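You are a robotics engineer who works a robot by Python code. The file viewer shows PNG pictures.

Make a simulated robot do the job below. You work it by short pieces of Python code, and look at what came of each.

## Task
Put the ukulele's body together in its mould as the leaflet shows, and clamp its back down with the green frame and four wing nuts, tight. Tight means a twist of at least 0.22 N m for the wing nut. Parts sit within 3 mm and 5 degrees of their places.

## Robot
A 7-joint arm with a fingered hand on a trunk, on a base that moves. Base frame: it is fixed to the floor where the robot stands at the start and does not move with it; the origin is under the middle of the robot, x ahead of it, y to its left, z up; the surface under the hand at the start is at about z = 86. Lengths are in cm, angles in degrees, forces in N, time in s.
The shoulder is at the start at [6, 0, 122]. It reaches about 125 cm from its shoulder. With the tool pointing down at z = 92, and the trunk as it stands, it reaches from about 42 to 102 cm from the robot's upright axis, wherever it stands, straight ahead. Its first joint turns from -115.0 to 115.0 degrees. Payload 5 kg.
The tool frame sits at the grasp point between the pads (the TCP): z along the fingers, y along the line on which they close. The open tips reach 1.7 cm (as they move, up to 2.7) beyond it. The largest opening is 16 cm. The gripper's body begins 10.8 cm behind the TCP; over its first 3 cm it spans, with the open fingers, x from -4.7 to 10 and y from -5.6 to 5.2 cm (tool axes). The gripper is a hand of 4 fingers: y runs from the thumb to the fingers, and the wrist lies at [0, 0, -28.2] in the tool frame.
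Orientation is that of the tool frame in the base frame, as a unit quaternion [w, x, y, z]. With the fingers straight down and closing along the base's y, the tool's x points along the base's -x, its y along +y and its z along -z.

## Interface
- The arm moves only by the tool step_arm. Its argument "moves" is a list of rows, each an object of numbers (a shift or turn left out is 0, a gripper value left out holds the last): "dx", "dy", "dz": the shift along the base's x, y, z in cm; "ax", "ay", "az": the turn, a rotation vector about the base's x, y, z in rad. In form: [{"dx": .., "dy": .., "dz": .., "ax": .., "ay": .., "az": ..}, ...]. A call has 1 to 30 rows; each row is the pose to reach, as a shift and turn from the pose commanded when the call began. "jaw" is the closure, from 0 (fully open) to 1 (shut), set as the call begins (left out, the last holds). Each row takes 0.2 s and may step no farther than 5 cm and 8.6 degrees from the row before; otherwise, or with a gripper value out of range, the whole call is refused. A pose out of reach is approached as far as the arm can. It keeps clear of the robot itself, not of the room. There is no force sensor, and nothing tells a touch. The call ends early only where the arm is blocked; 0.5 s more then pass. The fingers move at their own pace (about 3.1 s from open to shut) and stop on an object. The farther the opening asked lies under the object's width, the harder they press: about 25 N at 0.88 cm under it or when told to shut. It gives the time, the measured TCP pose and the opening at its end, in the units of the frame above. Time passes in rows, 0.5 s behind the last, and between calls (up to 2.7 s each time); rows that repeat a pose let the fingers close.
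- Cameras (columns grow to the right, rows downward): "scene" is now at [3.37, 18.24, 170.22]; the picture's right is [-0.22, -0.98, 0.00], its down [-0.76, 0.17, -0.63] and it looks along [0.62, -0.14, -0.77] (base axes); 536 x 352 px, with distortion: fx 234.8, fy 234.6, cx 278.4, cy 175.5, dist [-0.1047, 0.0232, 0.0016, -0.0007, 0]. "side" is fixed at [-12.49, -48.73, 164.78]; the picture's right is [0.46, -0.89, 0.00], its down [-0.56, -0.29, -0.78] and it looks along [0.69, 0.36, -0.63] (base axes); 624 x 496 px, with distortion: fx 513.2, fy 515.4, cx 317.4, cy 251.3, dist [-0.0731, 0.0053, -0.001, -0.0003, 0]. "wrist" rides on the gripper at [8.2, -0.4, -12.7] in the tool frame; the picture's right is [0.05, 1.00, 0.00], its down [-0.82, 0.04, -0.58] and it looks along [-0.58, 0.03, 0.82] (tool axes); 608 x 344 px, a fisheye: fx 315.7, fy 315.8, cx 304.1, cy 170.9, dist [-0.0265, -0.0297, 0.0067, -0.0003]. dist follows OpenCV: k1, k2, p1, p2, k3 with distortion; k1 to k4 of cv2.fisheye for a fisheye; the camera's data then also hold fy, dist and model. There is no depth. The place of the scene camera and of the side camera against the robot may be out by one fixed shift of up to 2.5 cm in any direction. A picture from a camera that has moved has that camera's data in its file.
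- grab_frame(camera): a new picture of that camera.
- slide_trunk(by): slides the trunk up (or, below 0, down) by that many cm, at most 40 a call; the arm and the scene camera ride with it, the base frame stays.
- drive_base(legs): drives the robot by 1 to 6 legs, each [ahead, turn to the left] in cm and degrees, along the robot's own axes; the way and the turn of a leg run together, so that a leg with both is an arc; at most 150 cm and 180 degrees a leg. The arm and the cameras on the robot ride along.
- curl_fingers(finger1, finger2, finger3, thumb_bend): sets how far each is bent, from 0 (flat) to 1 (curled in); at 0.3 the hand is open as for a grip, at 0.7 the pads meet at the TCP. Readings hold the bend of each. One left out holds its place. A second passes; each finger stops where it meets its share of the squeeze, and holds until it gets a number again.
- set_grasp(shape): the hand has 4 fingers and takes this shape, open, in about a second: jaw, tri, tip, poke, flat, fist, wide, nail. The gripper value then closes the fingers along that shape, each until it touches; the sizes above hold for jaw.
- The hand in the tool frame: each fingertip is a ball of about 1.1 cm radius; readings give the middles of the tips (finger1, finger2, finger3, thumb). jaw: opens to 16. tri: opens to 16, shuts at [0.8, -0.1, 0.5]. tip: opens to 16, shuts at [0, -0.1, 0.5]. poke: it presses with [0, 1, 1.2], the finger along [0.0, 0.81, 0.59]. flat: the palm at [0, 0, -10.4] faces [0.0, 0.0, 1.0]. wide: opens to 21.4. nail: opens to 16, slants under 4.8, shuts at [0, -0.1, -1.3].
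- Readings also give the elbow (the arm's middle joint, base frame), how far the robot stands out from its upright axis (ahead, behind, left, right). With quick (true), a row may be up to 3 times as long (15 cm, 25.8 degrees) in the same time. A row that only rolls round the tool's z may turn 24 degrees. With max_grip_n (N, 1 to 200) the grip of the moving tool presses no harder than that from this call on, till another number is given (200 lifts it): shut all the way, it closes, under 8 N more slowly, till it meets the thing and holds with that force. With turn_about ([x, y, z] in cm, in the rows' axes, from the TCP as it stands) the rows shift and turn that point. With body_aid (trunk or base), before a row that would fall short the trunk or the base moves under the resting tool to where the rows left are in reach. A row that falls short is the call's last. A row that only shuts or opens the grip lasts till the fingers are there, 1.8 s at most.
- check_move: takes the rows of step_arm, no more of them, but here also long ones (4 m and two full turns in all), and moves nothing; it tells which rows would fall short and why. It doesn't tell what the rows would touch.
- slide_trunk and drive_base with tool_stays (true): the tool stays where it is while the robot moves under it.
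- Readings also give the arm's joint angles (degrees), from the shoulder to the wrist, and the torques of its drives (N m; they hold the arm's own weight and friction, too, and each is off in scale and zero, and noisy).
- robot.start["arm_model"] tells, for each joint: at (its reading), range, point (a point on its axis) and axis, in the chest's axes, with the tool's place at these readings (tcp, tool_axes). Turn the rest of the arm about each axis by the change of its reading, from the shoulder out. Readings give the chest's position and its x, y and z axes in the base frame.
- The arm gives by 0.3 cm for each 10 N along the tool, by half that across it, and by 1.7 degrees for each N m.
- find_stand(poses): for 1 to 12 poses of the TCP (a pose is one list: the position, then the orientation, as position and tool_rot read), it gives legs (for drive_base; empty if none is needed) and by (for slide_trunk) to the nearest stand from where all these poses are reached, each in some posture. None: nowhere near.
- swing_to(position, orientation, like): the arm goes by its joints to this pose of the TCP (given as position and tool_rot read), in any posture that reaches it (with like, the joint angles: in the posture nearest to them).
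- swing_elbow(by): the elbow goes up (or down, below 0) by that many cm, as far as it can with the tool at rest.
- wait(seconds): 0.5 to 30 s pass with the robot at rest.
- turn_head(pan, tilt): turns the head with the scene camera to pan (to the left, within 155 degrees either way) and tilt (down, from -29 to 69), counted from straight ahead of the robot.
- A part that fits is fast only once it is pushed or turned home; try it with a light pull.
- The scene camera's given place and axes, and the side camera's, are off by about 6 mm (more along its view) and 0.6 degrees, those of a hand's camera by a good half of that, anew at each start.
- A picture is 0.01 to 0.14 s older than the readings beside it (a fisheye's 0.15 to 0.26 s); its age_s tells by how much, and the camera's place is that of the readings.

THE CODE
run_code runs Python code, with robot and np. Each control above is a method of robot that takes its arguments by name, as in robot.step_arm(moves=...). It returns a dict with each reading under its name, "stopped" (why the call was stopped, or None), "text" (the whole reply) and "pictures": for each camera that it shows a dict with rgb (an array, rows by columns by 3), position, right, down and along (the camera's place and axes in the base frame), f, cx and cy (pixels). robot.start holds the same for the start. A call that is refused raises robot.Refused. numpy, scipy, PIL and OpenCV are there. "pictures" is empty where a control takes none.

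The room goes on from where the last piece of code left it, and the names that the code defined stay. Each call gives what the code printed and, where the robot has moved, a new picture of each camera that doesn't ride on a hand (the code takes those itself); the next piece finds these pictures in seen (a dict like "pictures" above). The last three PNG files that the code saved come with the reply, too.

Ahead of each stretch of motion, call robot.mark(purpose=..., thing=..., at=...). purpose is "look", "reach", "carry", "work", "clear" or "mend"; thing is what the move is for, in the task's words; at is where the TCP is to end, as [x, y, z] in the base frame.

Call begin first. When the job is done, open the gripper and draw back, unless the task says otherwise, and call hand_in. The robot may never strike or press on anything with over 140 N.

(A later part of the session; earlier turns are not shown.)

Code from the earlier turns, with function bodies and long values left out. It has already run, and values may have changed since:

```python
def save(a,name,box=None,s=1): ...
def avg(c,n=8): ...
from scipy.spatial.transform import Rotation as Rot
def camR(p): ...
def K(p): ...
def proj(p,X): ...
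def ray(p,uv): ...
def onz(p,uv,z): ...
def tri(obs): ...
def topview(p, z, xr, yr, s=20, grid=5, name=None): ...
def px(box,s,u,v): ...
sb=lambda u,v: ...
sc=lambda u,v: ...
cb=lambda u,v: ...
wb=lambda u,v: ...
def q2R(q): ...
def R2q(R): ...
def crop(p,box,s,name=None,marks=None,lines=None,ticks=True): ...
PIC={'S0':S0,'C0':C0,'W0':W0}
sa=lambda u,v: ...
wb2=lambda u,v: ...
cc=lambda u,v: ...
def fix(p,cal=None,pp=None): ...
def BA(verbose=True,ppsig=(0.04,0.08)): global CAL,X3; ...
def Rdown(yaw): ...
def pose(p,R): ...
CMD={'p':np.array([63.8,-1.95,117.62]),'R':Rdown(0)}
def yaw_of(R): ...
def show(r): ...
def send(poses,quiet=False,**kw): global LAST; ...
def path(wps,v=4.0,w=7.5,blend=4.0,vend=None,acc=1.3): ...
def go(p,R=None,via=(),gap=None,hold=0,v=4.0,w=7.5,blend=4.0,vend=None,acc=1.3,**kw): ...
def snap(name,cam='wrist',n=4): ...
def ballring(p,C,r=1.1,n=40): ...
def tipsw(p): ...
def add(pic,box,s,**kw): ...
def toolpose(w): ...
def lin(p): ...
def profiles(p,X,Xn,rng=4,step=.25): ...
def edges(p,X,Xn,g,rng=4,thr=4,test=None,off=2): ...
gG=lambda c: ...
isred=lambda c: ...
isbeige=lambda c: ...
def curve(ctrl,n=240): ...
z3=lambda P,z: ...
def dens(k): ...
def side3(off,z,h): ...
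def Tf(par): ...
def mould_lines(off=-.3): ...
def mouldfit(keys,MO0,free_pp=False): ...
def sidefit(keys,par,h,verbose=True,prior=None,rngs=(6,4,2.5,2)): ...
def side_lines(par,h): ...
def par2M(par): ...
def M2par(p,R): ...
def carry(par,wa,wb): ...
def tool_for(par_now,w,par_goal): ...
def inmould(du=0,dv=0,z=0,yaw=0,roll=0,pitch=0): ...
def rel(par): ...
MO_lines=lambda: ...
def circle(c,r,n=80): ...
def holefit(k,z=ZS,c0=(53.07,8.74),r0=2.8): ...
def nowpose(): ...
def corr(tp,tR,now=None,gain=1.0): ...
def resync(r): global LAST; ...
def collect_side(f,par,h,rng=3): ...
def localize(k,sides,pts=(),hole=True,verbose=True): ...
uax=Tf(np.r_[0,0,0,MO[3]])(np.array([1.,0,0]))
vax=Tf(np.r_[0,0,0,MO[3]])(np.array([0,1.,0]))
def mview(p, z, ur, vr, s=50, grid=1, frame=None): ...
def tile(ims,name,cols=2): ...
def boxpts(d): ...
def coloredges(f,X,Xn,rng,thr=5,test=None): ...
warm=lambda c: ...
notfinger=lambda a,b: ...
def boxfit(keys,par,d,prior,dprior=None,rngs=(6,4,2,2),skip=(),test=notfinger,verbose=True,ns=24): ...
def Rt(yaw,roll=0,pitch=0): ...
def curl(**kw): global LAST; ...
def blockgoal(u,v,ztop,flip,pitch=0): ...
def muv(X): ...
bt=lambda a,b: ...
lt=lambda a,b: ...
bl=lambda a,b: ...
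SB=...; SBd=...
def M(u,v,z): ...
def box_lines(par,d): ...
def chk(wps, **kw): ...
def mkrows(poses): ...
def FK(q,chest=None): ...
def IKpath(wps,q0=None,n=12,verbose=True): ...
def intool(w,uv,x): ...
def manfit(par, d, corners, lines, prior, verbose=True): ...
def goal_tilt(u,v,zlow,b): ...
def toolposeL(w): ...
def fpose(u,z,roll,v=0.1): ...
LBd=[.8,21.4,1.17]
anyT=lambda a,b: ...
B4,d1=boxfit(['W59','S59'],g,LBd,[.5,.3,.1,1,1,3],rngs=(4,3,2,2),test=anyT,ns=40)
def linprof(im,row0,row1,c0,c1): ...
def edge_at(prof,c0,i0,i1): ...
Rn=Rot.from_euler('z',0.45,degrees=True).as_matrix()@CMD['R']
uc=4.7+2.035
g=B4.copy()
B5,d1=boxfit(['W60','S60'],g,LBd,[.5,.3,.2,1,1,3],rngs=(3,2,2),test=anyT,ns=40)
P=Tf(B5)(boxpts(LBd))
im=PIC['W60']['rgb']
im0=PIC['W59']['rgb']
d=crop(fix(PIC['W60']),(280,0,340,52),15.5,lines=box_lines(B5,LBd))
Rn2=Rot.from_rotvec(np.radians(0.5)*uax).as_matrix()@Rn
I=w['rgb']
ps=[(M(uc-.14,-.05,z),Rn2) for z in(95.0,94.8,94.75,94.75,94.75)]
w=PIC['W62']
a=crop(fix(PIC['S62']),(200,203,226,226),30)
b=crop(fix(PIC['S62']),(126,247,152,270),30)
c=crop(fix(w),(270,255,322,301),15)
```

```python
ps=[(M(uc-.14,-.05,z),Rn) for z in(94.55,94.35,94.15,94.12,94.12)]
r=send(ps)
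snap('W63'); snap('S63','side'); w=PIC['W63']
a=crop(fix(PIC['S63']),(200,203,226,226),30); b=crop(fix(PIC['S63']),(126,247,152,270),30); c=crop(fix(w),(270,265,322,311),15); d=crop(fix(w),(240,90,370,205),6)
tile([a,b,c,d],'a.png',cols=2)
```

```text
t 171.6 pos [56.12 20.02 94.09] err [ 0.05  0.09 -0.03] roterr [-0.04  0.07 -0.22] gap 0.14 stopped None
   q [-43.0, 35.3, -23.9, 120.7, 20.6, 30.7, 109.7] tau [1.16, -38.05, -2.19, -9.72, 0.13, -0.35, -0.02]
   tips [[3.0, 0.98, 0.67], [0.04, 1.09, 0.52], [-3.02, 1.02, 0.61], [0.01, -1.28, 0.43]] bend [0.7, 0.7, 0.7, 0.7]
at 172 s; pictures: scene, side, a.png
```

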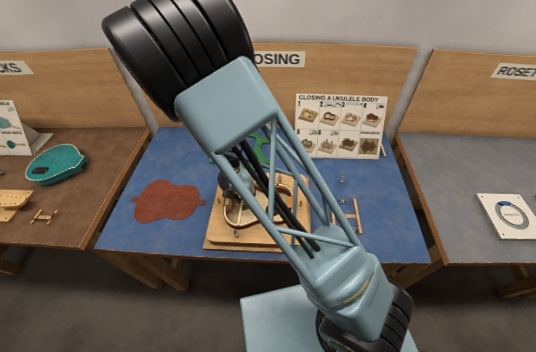

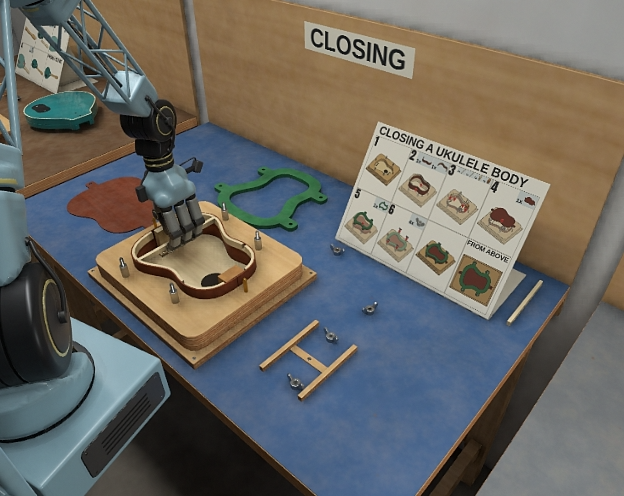

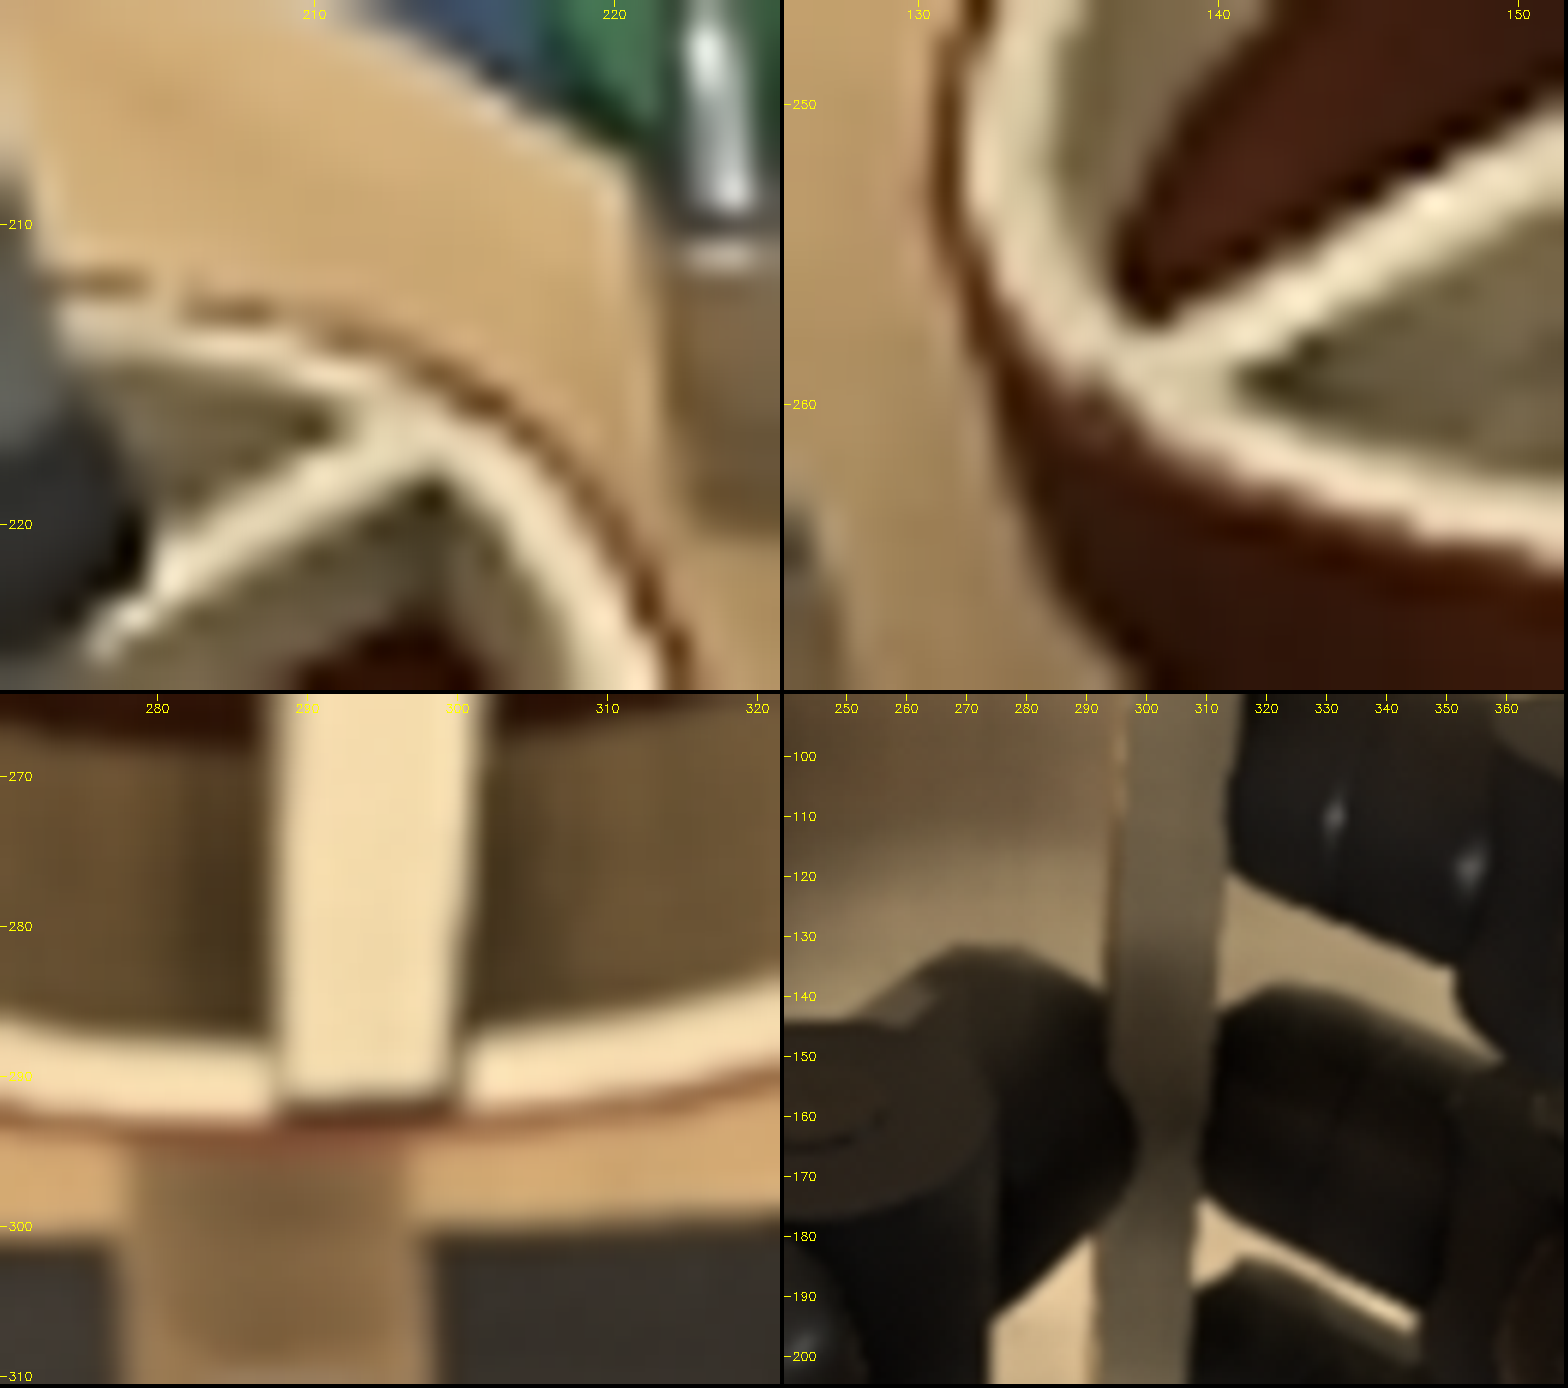

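```python
robot.mark(purpose="clear",thing="long brace",at=M(6.5,0,100).tolist())
r=send([(CMD['p']+[0,0,.08],CMD['R'])],jaw=1-2.2/16)
r=send([(CMD['p'],CMD['R'])]*2)
print(muv(SB[:3]), SB)
Y2=-284.2
for pit in(-12,12):
    print(pit, Rt(Y2,0,pit)[:,2]@uax, Rt(Y2,0,pit)[:,0]@uax, Rt(Y2,0,pit)[:,1]@vax)
Rg=Rt(Y2,0,-12)
wps=[(M(6.5,0,103),None),(M(-30,-5,104),Rt(-230)),(M(-60,-20,93),Rg),(M(-59.8,-41.6,90.5),Rg),(M(-59.3,-41.6,87.6),Rg)]
r=chk(wps); _=IKpath(wps)
```

```text
t 173.0 pos [56.13 20.05 94.11] err [ 0.06  0.12 -0.09] roterr [-0.04  0.07 -0.22] gap 2.08 stopped None
   q [-43.1, 35.3, -23.9, 120.7, 20.6, 30.7, 109.8] tau [0.21, -39.55, -3.96, -8.51, -0.25, -0.09, 0.05]
   tips [[3.02, 2.08, 0.6], [-0.03, 2.13, 0.6], [-2.97, 2.05, 0.59], [0.01, -2.42, 0.33]] bend [0.65, 0.65, 0.65, 0.65]
t 173.5 pos [56.13 20.05 94.11] err [ 0.06  0.12 -0.09] roterr [-0.04  0.07 -0.22] gap 2.09 stopped None
   q [-43.1, 35.3, -23.9, 120.7, 20.6, 30.7, 109.8] tau [-0.03, -39.56, -3.8, -8.86, -0.08, -0.11, -0.08]
   tips [[3.02, 2.08, 0.6], [-0.03, 2.13, 0.6], [-2.97, 2.05, 0.59], [0.01, -2.42, 0.33]] bend [0.65, 0.65, 0.65, 0.65]
[-59.35 -41.65  87.23] [ 79.25 -54.51  87.23  75.79   0.    -0.  ]
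-12 0.2078938785188146 -0.9780638004558713 0.9999143275740067
12 -0.2078938785188146 -0.9780638004558713 0.9999143275740067
6 every row is in reach
fingertips at the last pose, as now bent (base frame): [[76.5, -56.6, 86.4], [77.2, -53.8, 87.0], [78.0, -50.9, 87.6], [81.6, -54.9, 87.2]]
[-48.  27. -29. 120.  15.  40. 114.] elbow [ 25.  18. 165.]
[-15.  22. -40. 129.  24.  36.  97.] elbow [ 28.   3. 167.]
[ 23.  56. -38.  89.  47.  61. 115.] elbow [ 45. -20. 147.]
[ 30.  78. -36.  37.  47.  80. 140.] elbow [ 48. -27. 129.]
[ 30.  80. -36.  37.  48.  78. 140.] elbow [ 48. -27. 128.]
at 174 s; pictures: scene, side
```

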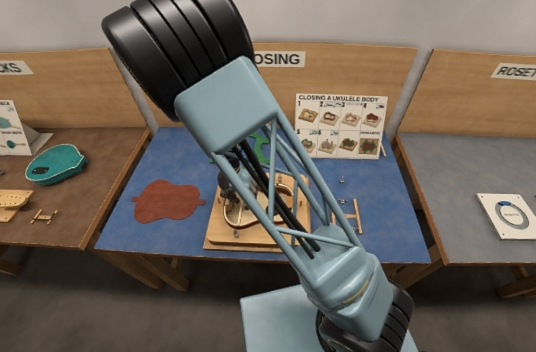

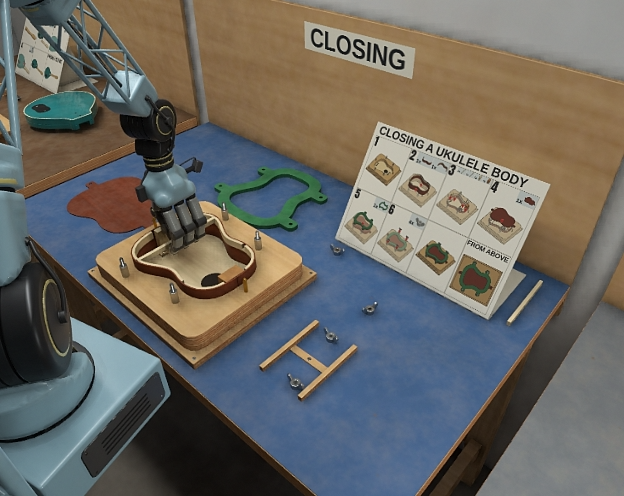

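```python
fs=fix(PIC['S50']); fc=fix(PIC['C50'])
a=crop(fs,(470,170,590,340),6); b=crop(fc,(355,85,415,170),12)
tile([a,b],'a.png',cols=2)
```

```text
at 174 s; pictures: a.png
```

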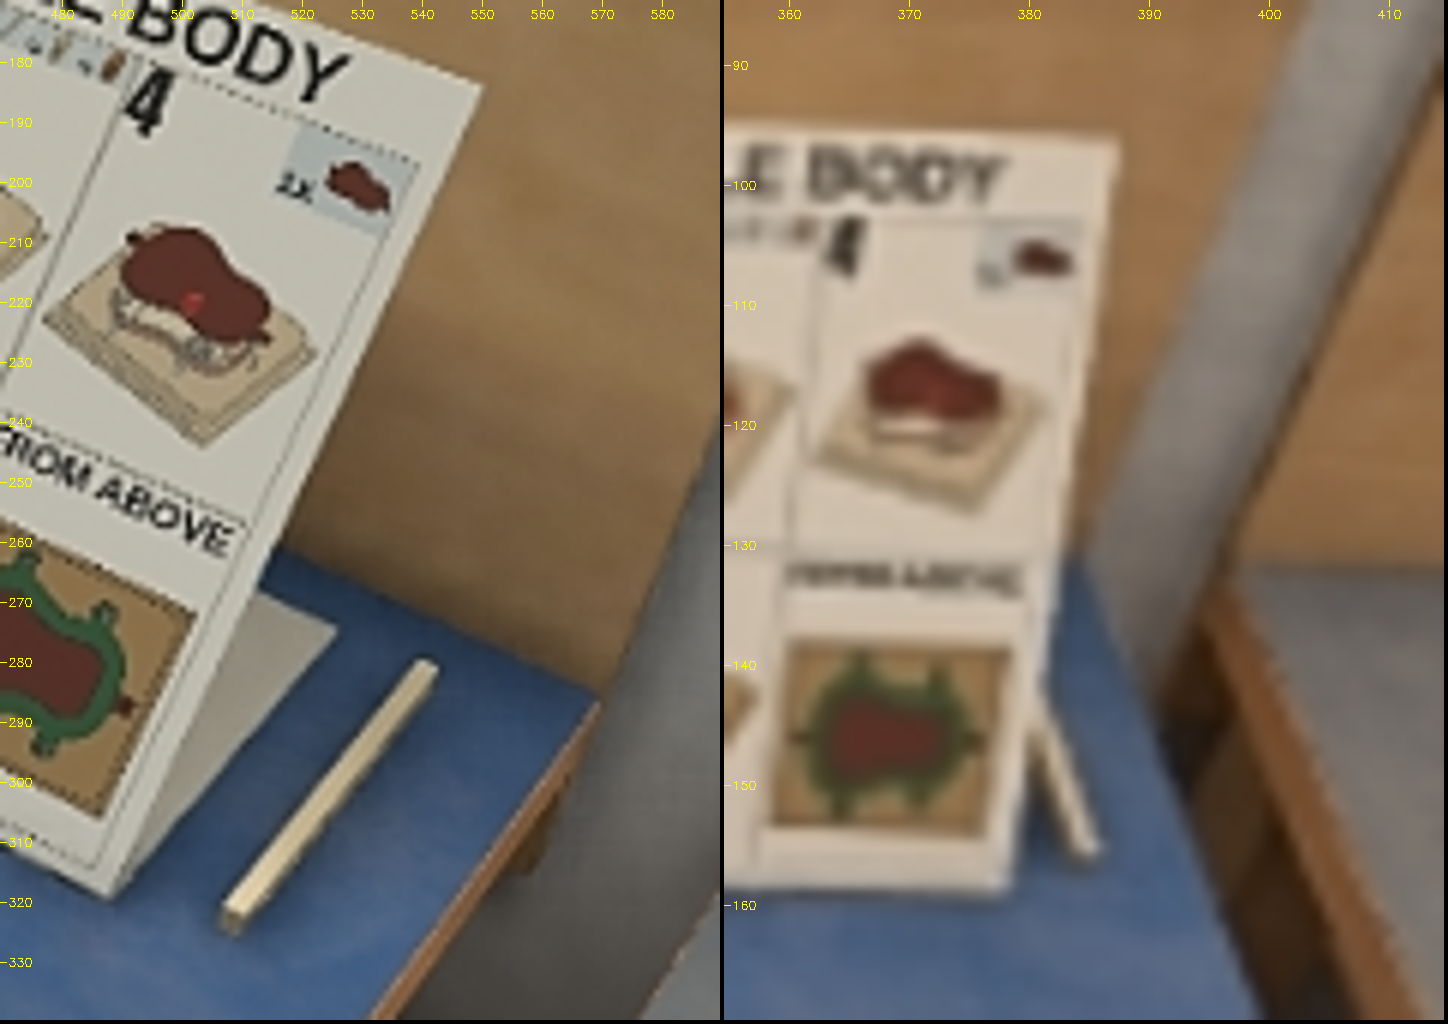

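```python
for n,a,b in [('top',(550.2,184),(387.5,96.3)),('foot',(488,319.5),(378.2,158.7)),('corner',(569,286),(384.7,131)),('bnear',(508.4,321.3),(384.8,155.2))]:
    X,e=tri([(fs,np.array(a)),(fc,np.array(b))]); print(n,muv(X),e)
for n,uv,z in [('base',(526,274.7),86.1),('wall',(540,272.5),86.03),('wall2',(568,285.3),86.03),('bfar',(541,280.3),87.2),('bnear',(508.4,321.3),87.2),('foot',(488,319.5),86.03)]: print(n,muv(onz(fs,uv,z)))
```

```text
top [-55.55 -46.36 112.68] [array([ 0.1, -0.2]), array([-0. ,  0.1])]
foot [-55.74 -31.45  86.67] [array([ 0.2, -0.3]), array([-0. ,  0.2])]
corner [-64.83 -53.52  86.4 ] [array([ 0., -0.]), array([-0.,  0.])]
bnear [-59.38 -33.33  87.28] [array([ 0.4, -0.7]), array([-0. ,  0.3])]
base [-55.56 -50.91  86.1 ]
wall [-57.73 -53.98  86.03]
wall2 [-64.5  -54.07  86.03]
bfar [-59.32 -50.02  87.2 ]
bnear [-59.38 -33.16  87.2 ]
foot [-55.57 -31.98  86.03]
at 174 s; pictures: none, as the robot has not moved
```

```python
robot.mark(purpose="reach",thing="short brace",at=M(-59.3,-41.6,87.7).tolist())
via=[(M(6.5,0,102),None),(M(-28,-4,104),Rt(-232,-2,-4)),(M(-61,-19,96),Rg),(M(-60.6,-33,92.5),Rg)]
r=go(M(-60.0,-41.2,91.3),Rg,via=via,gap=16,v=4.6,w=8,blend=6,vend=.8)
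r=robot.curl_fingers(finger1=0.0,finger2=0.21,finger3=0.0,thumb_bend=0.22); LAST=r; show(r)
snap('W64'); snap('S64','side'); w=PIC['W64']; fw=fix(w)
crop(fw,(0,0,608,344),2.8,'a.png',lines=box_lines(SB,SBd))
crop(fix(PIC['S64']),(440,130,624,350),5,'b.png',marks=tipsw(w))
```

```text
t 179.4 pos [ 78.67 -54.89  91.29] err [ 0.02  0.13 -0.01] roterr [ 0.11  0.02 -0.1 ] gap 15.98 stopped None
   q [30.0, 76.8, -35.9, 38.6, 46.6, 79.4, 139.5] tau [0.18, -66.76, -4.84, -13.75, 0.38, 0.14, -0.18]
   tips [[3.04, 9.05, 0.64], [0.04, 9.14, 0.57], [-3.01, 9.09, 0.59], [-0.04, -9.27, 0.39]] bend [0.3, 0.3, 0.3, 0.28]
t 180.6 pos [ 78.66 -54.9   91.3 ] err [0.01 0.12 0.  ] roterr [ 0.09 -0.14 -0.11] gap 20.5 stopped None
   q [29.9, 76.7, -35.9, 38.8, 46.6, 79.3, 139.5] tau [1.21, -66.14, -4.93, -13.24, 0.15, 0.32, 0.09]
   tips [[3.02, 11.46, -0.66], [0.03, 10.26, 0.11], [-3.06, 11.53, -0.7], [-0.01, -10.43, -0.2]] bend [0.11, 0.21, 0.1, 0.22]
at 181 s; pictures: scene, side, a.png, b.png
```

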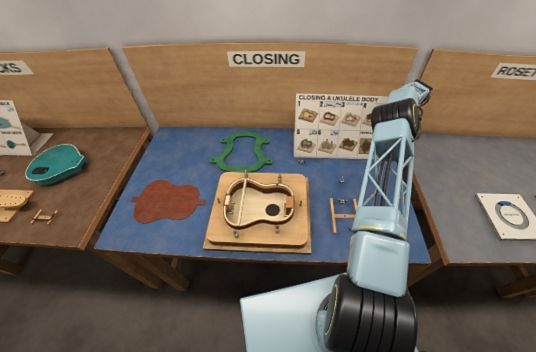

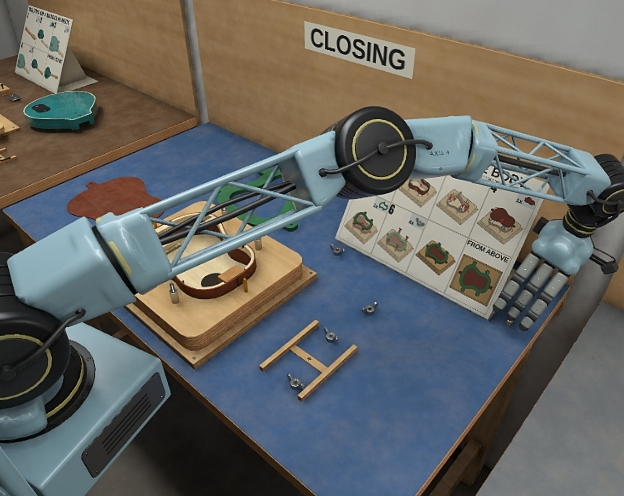

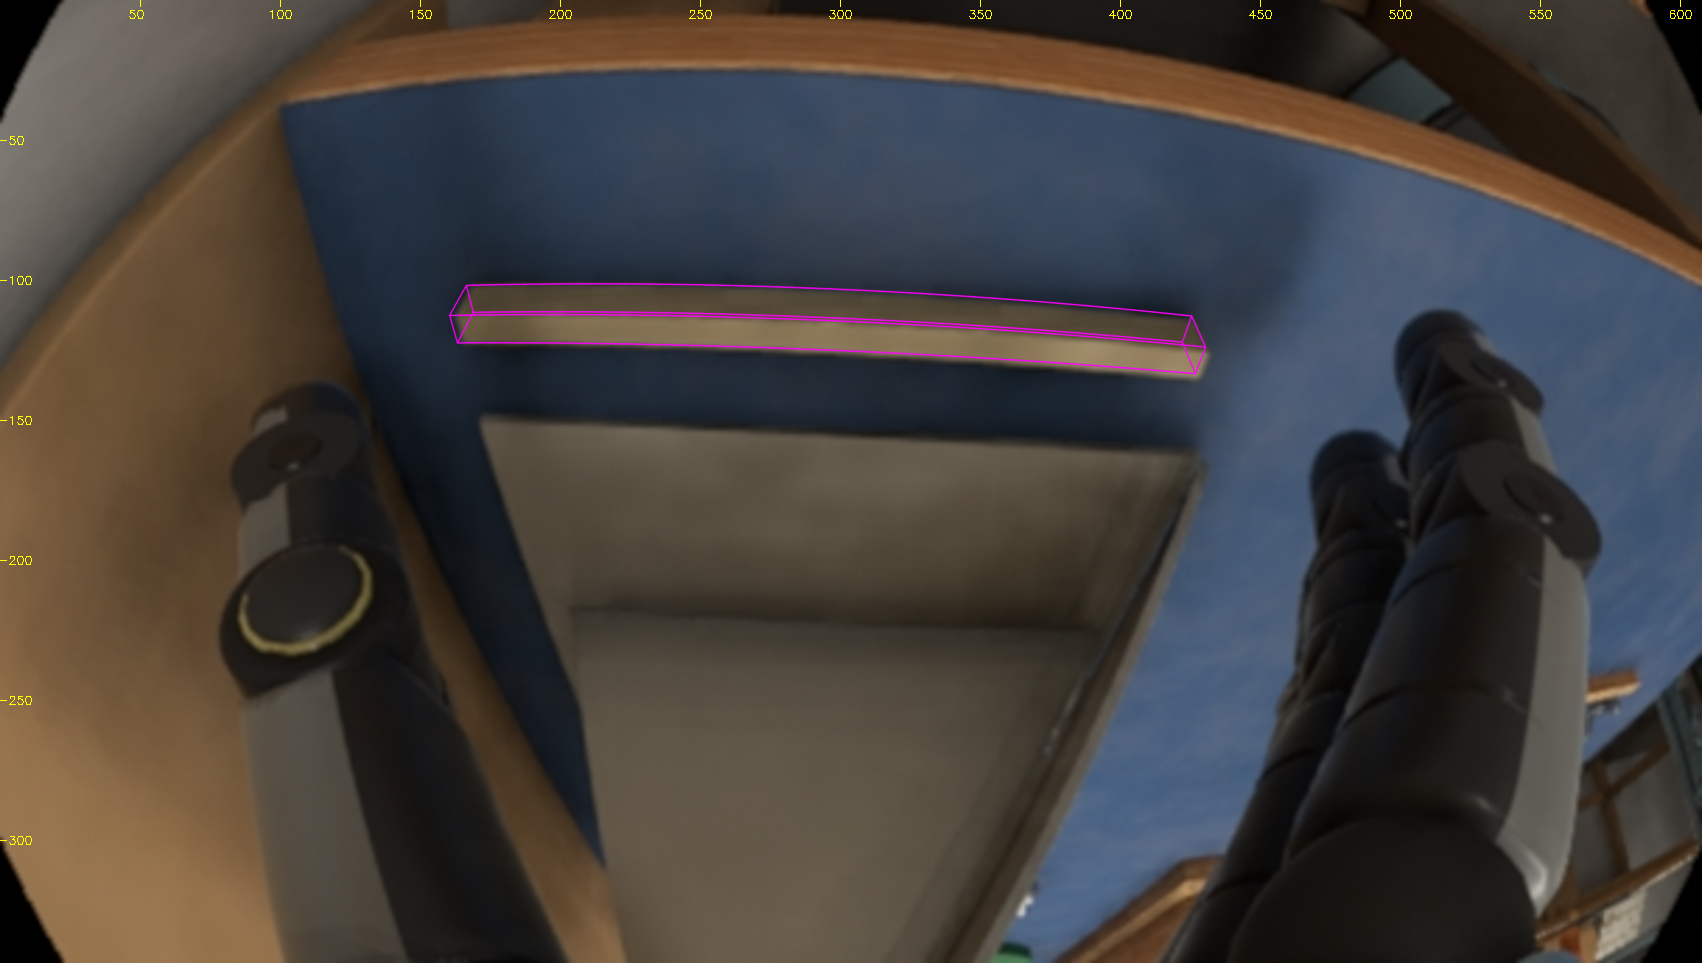

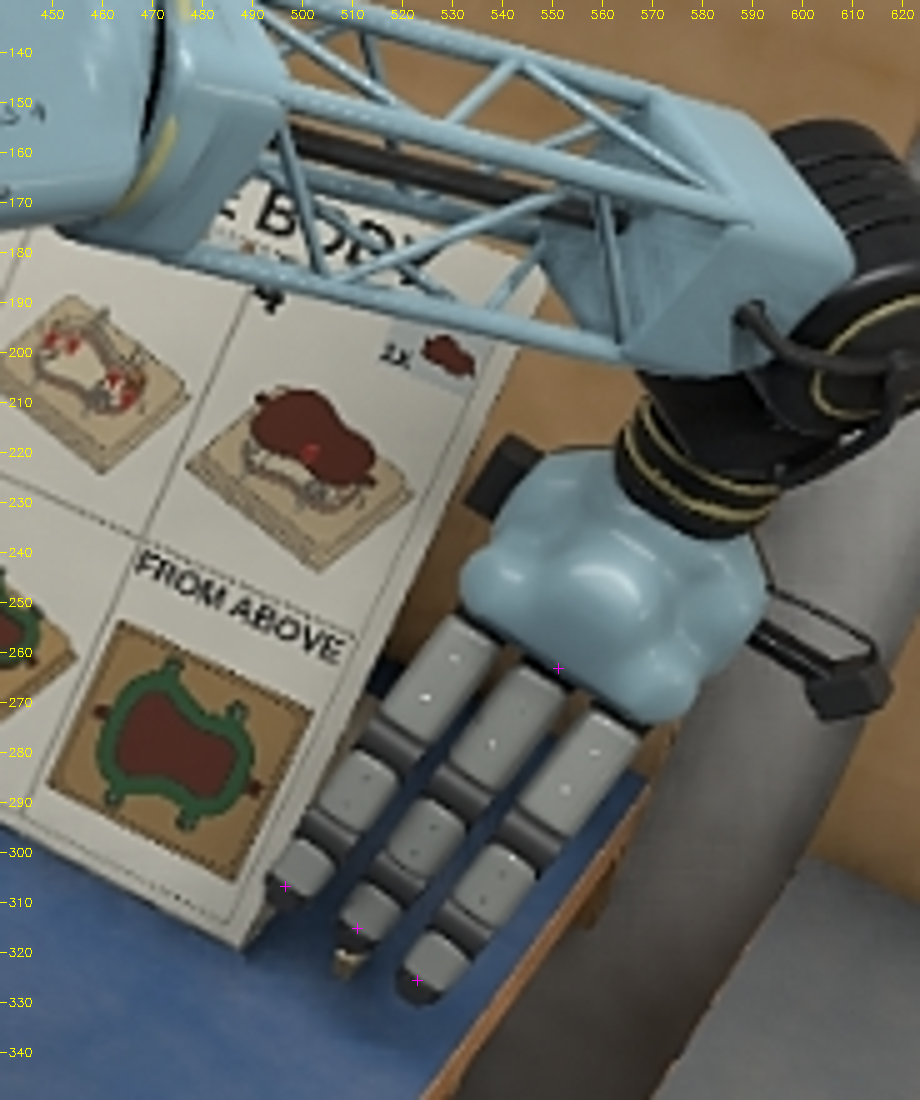

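```python
SBd=[.79,16.75,1.17]
SB2,d2=boxfit(['W64'],SB,SBd,[.3,.3,.02,1,.01,.01],dprior=[.001,.2,.001],rngs=(3,2,2),test=bl,ns=40); print(rel(SB2),d2, muv(toolpose(PIC['W64'])[0]), np.degrees(Rot.from_matrix(toolpose(PIC['W64'])[1]@CMD['R'].T).as_rotvec()))
Y2=rel(SB2)[3]-284.95; print(Y2); Y2=(Y2-284.2)/2; Rg=Rt(Y2,0,-12)
r=go(M(-59.42,-41.5,87.68),Rg,v=2,vend=.35,hold=2)
snap('W65'); snap('S65','side'); w=PIC['W65']; fw=fix(w); tp,tR=toolpose(w); T=tp+w['tips']@tR.T; print(np.array([muv(t) for t in T]))
SB3,d2=boxfit(['W65'],SB2,SBd,[.3,.3,.02,1,.01,.01],dprior=[.001,.2,.001],rngs=(3,2,2),test=bl,ns=40); print(rel(SB3),d2, muv(tp),muv(FK(LAST['joint angles'])[0]))
L=box_lines(SB3,SBd)+[(ballring(fw,T[1],1.0),(0,255,0)),(ballring(fw,T[3],1.25),(0,255,0))]
tile([crop(fw,(70,110,190,200),8,lines=L),crop(fw,(420,120,540,210),8,lines=L)],'a.png')
```

```text
['W64'] [79.122, -54.4, 87.23, 75.234, 0.0, -0.0, 0.79, 16.817, 1.17] [('W64', 0, 1, 14, 0.2), ('W64', 1, 2, 40, 0.0), ('W64', 2, 3, 40, 0.3), ('W64', 3, 0, 40, 0.2), ('W64', 6, 7, 35, -0.0), ('W64', 2, 6, 15, -0.1), ('W64', 3, 7, 37, 0.2)]
[-59.28 -41.49  -4.54   0.18   0.    -0.  ] [ 0.79 16.82  1.17] [-59.89 -41.22  91.36] [ 0.24 -0.   -0.11]
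-284.7656002242087
t 182.3 pos [ 79.13 -54.52  87.6 ] err [ 0.04  0.02 -0.08] roterr [ 0.09 -0.14  0.17] gap 21.79 stopped None
   q [30.0, 79.2, -35.1, 37.8, 46.8, 77.3, 139.7] tau [0.78, -65.84, -5.91, -12.9, 0.12, 0.23, -0.08]
   tips [[3.06, 12.62, -1.61], [0.03, 10.26, 0.11], [-3.0, 12.61, -1.61], [-0.01, -10.43, -0.2]] bend [0.0, 0.21, 0.01, 0.22]
[[-62.74 -28.83  88.64]
 [-59.39 -31.16  87.6 ]
 [-56.81 -28.78  89.92]
 [-59.22 -51.85  87.92]]
['W65'] [79.029, -54.186, 87.23, 75.292, 0.0, -0.0, 0.79, 16.775, 1.17] [('W65', 0, 1, 4, 0.4), ('W65', 2, 3, 40, 0.1), ('W65', 3, 0, 40, 0.1), ('W65', 6, 7, 15, -0.2), ('W65', 3, 7, 27, 0.1)]
[-59.09 -41.35  -4.54   0.24   0.    -0.  ] [ 0.79 16.77  1.17] [-59.29 -41.42  87.72] [-59.53 -41.52  87.75]
at 182 s; pictures: scene, side, a.png
```

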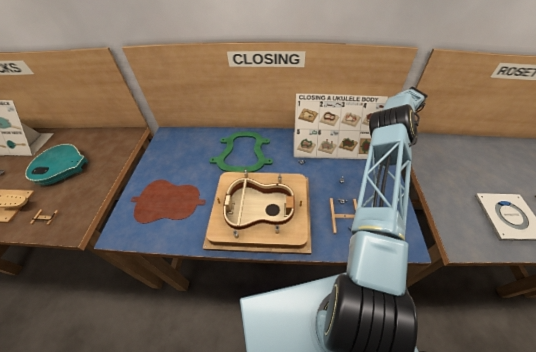

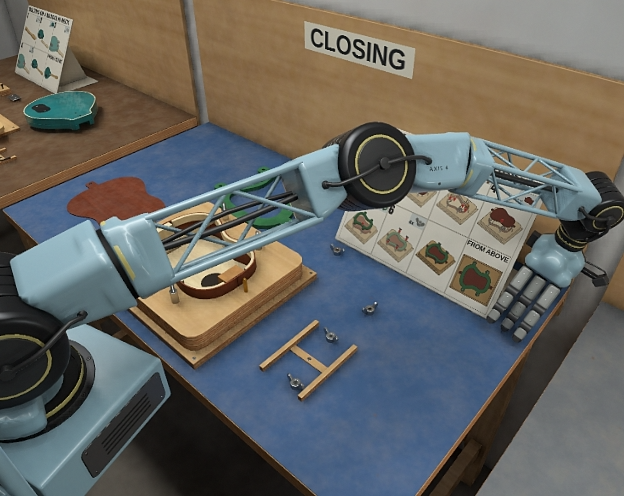

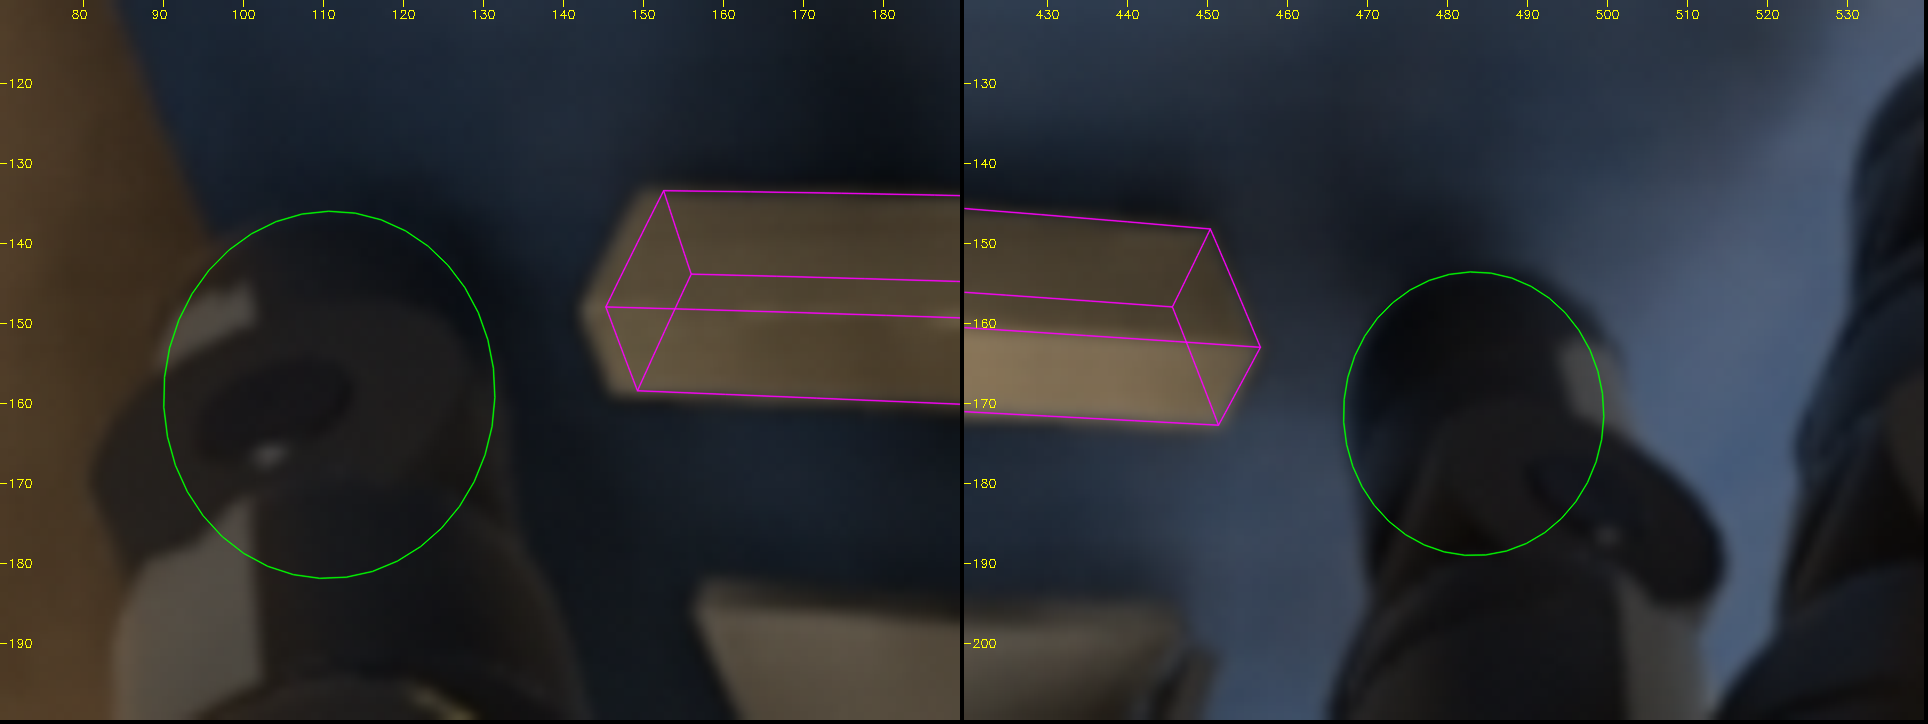

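```python
r=robot.curl_fingers(finger2=0.36,thumb_bend=0.36); LAST=r; show(r)
snap('W66'); w=PIC['W66']; fw=fix(w); tp,tR=toolpose(w); T=tp+w['tips']@tR.T; print(np.array([muv(t) for t in T]))
L=[(ballring(fw,T[1],1.0),(0,255,0)),(ballring(fw,T[3],1.25),(0,255,0))]
def brighten(im,g=.6): return (255*(im/255.)**g).astype(np.uint8)
tile([brighten(crop(fw,(70,110,190,200),8,lines=L)),brighten(crop(fw,(420,120,540,210),8,lines=L))],'a.png')
```

```text
t 183.6 pos [ 79.14 -54.54  87.57] err [ 0.05 -0.   -0.11] roterr [ 0.09 -0.14  0.17] gap 21.28 stopped None
   q [30.1, 79.3, -35.1, 37.7, 46.8, 77.4, 139.7] tau [0.09, -66.05, -5.89, -12.88, 0.23, 0.23, -0.01]
   tips [[3.06, 12.62, -1.61], [-0.02, 9.4, 0.38], [-3.0, 12.61, -1.61], [-0.06, -9.87, -0.03]] bend [0.0, 0.27, 0.01, 0.31]
[[-62.75 -28.85  88.63]
 [-59.29 -32.03  87.33]
 [-56.83 -28.8   89.9 ]
 [-59.16 -51.3   87.74]]
at 184 s; pictures: scene, side, a.png
```

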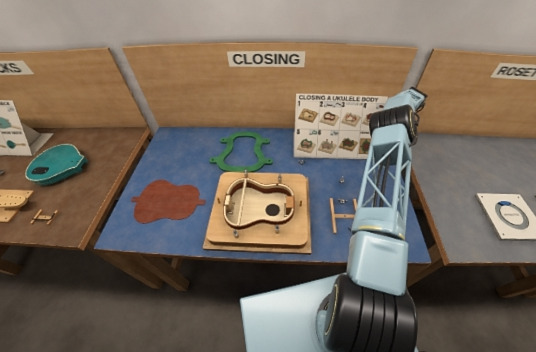

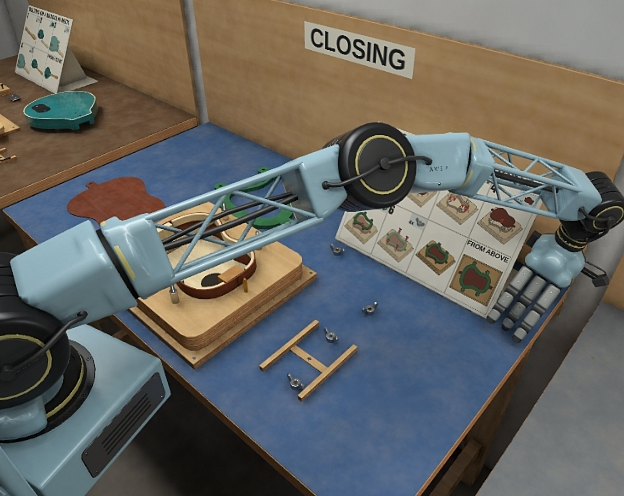

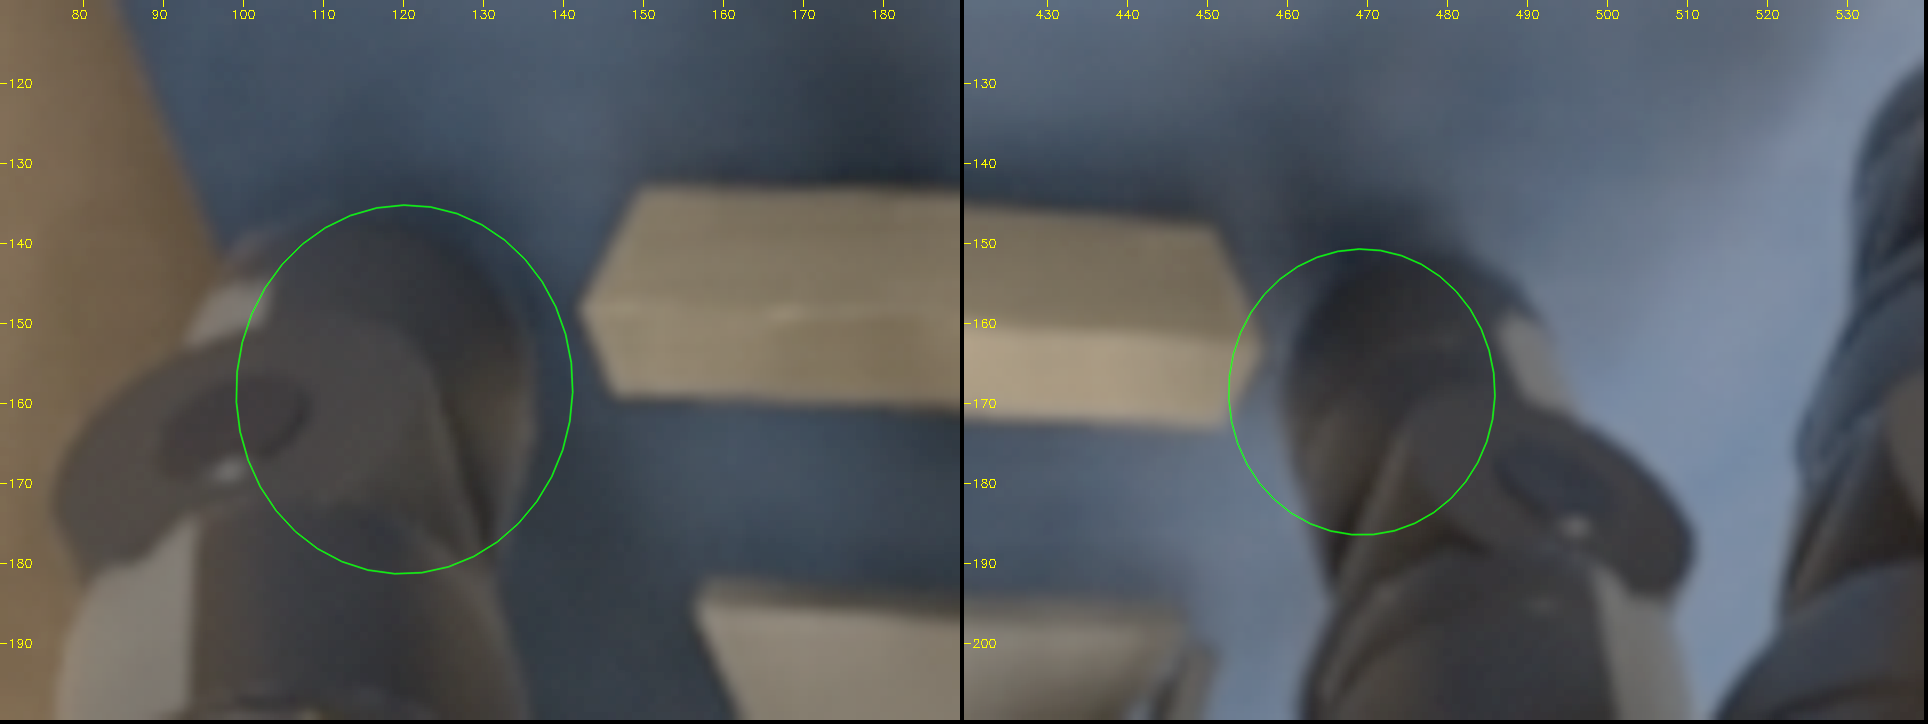

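```python
Rg2=Rot.from_rotvec(np.radians(0.9)*uax).as_matrix()@Rg
print(((Rg2-Rg)@np.array([0,-9.8,0])))
r=send([(CMD['p']+[0,0,-.15],Rg2)]*5)
snap('W67'); w=PIC['W67']; fw=fix(w); tp,tR=toolpose(w); T=tp+w['tips']@tR.T; print(np.array([muv(t) for t in T]))
L=[(ballring(fw,T[1],1.0),(0,255,0)),(ballring(fw,T[3],1.25),(0,255,0))]
tile([brighten(crop(fw,(70,110,190,200),8,lines=L)),brighten(crop(fw,(420,120,540,210),8,lines=L))],'a.png')
```

```text
[-0.    0.   -0.15]
t 184.7 pos [ 79.03 -54.49  87.42] err [-0.06  0.05 -0.11] roterr [-0.11 -0.11  0.19] gap 21.15 stopped None
   q [30.4, 80.2, -35.3, 35.8, 46.4, 78.7, 140.9] tau [0.08, -65.0, -5.0, -12.53, 0.22, 0.06, 0.01]
   tips [[3.06, 12.62, -1.61], [0.0, 8.84, 0.48], [-3.0, 12.61, -1.61], [-0.07, -9.83, -0.02]] bend [0.0, 0.31, 0.01, 0.32]
[[-62.76 -28.87  88.75]
 [-59.29 -32.59  87.28]
 [-56.83 -28.84  90.02]
 [-59.13 -51.27  87.45]]
at 185 s; pictures: scene, side, a.png
```

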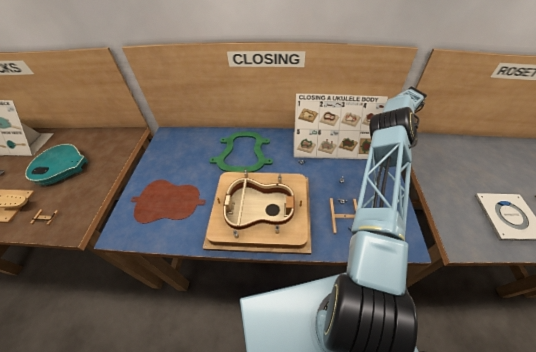

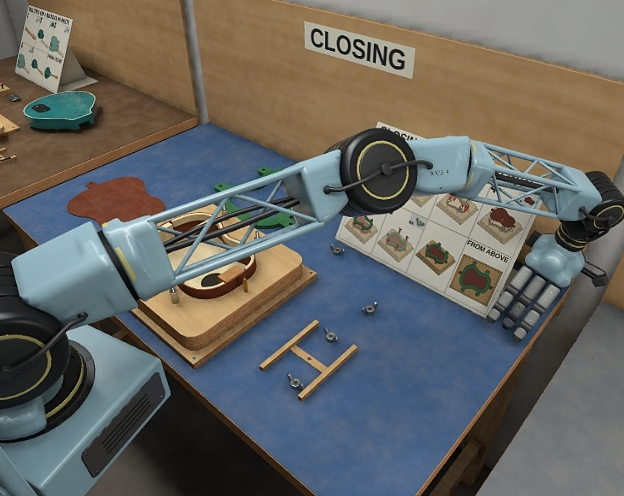

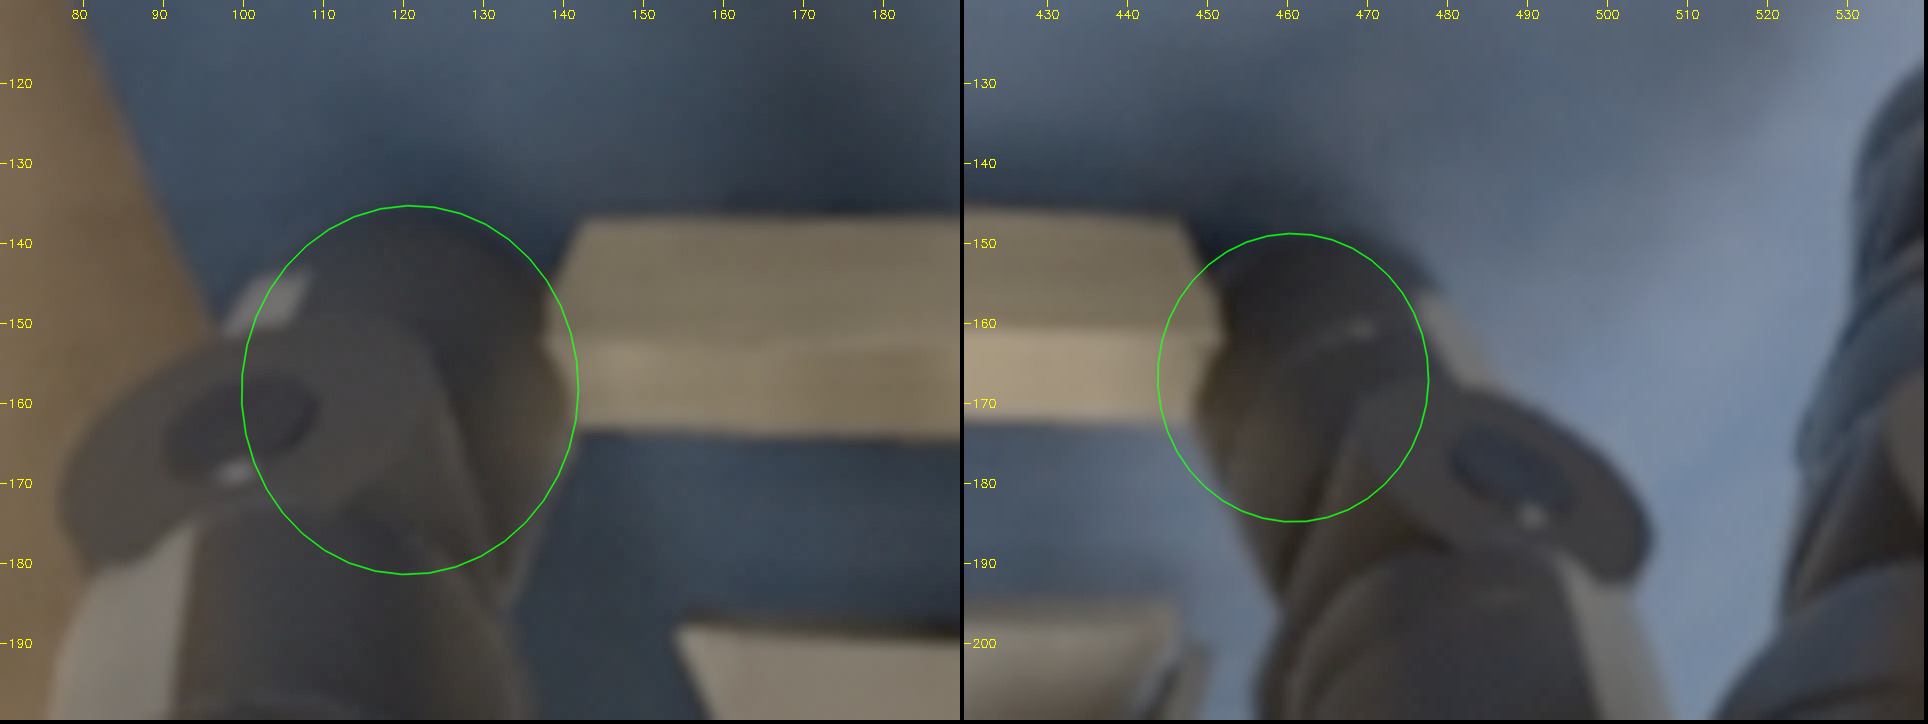

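```python
robot.mark(purpose="carry",thing="short brace",at=M(-6.6,0,95).tolist())
r=go(M(-60.0,-38.5,91.5),None,via=[(M(-59.6,-41.4,90),None)],v=1.2,acc=.6,blend=1,hold=2)
snap('W68'); w=PIC['W68']; fw=fix(w); tp,tR=toolpose(w); T=tp+w['tips']@tR.T
L=[(ballring(fw,T[1],1.0),(0,255,0)),(ballring(fw,T[3],1.25),(0,255,0))]
tile([brighten(crop(fw,(70,110,190,200),8,lines=L)),brighten(crop(fw,(420,120,540,210),8,lines=L))],'a.png')
```

```text
t 186.6 pos [ 76.04 -54.22  91.42] err [-0.    0.11 -0.08] roterr [-0.03 -0.2   0.09] gap 21.04 stopped None
   q [27.7, 73.6, -37.4, 47.6, 47.6, 77.0, 135.5] tau [1.35, -65.45, -7.03, -13.23, 0.08, 0.28, 0.09]
   tips [[3.06, 12.62, -1.61], [-0.04, 8.98, 0.44], [-3.0, 12.61, -1.61], [-0.01, -9.7, -0.01]] bend [0.0, 0.31, 0.01, 0.32]
at 187 s; pictures: scene, side, a.png
```

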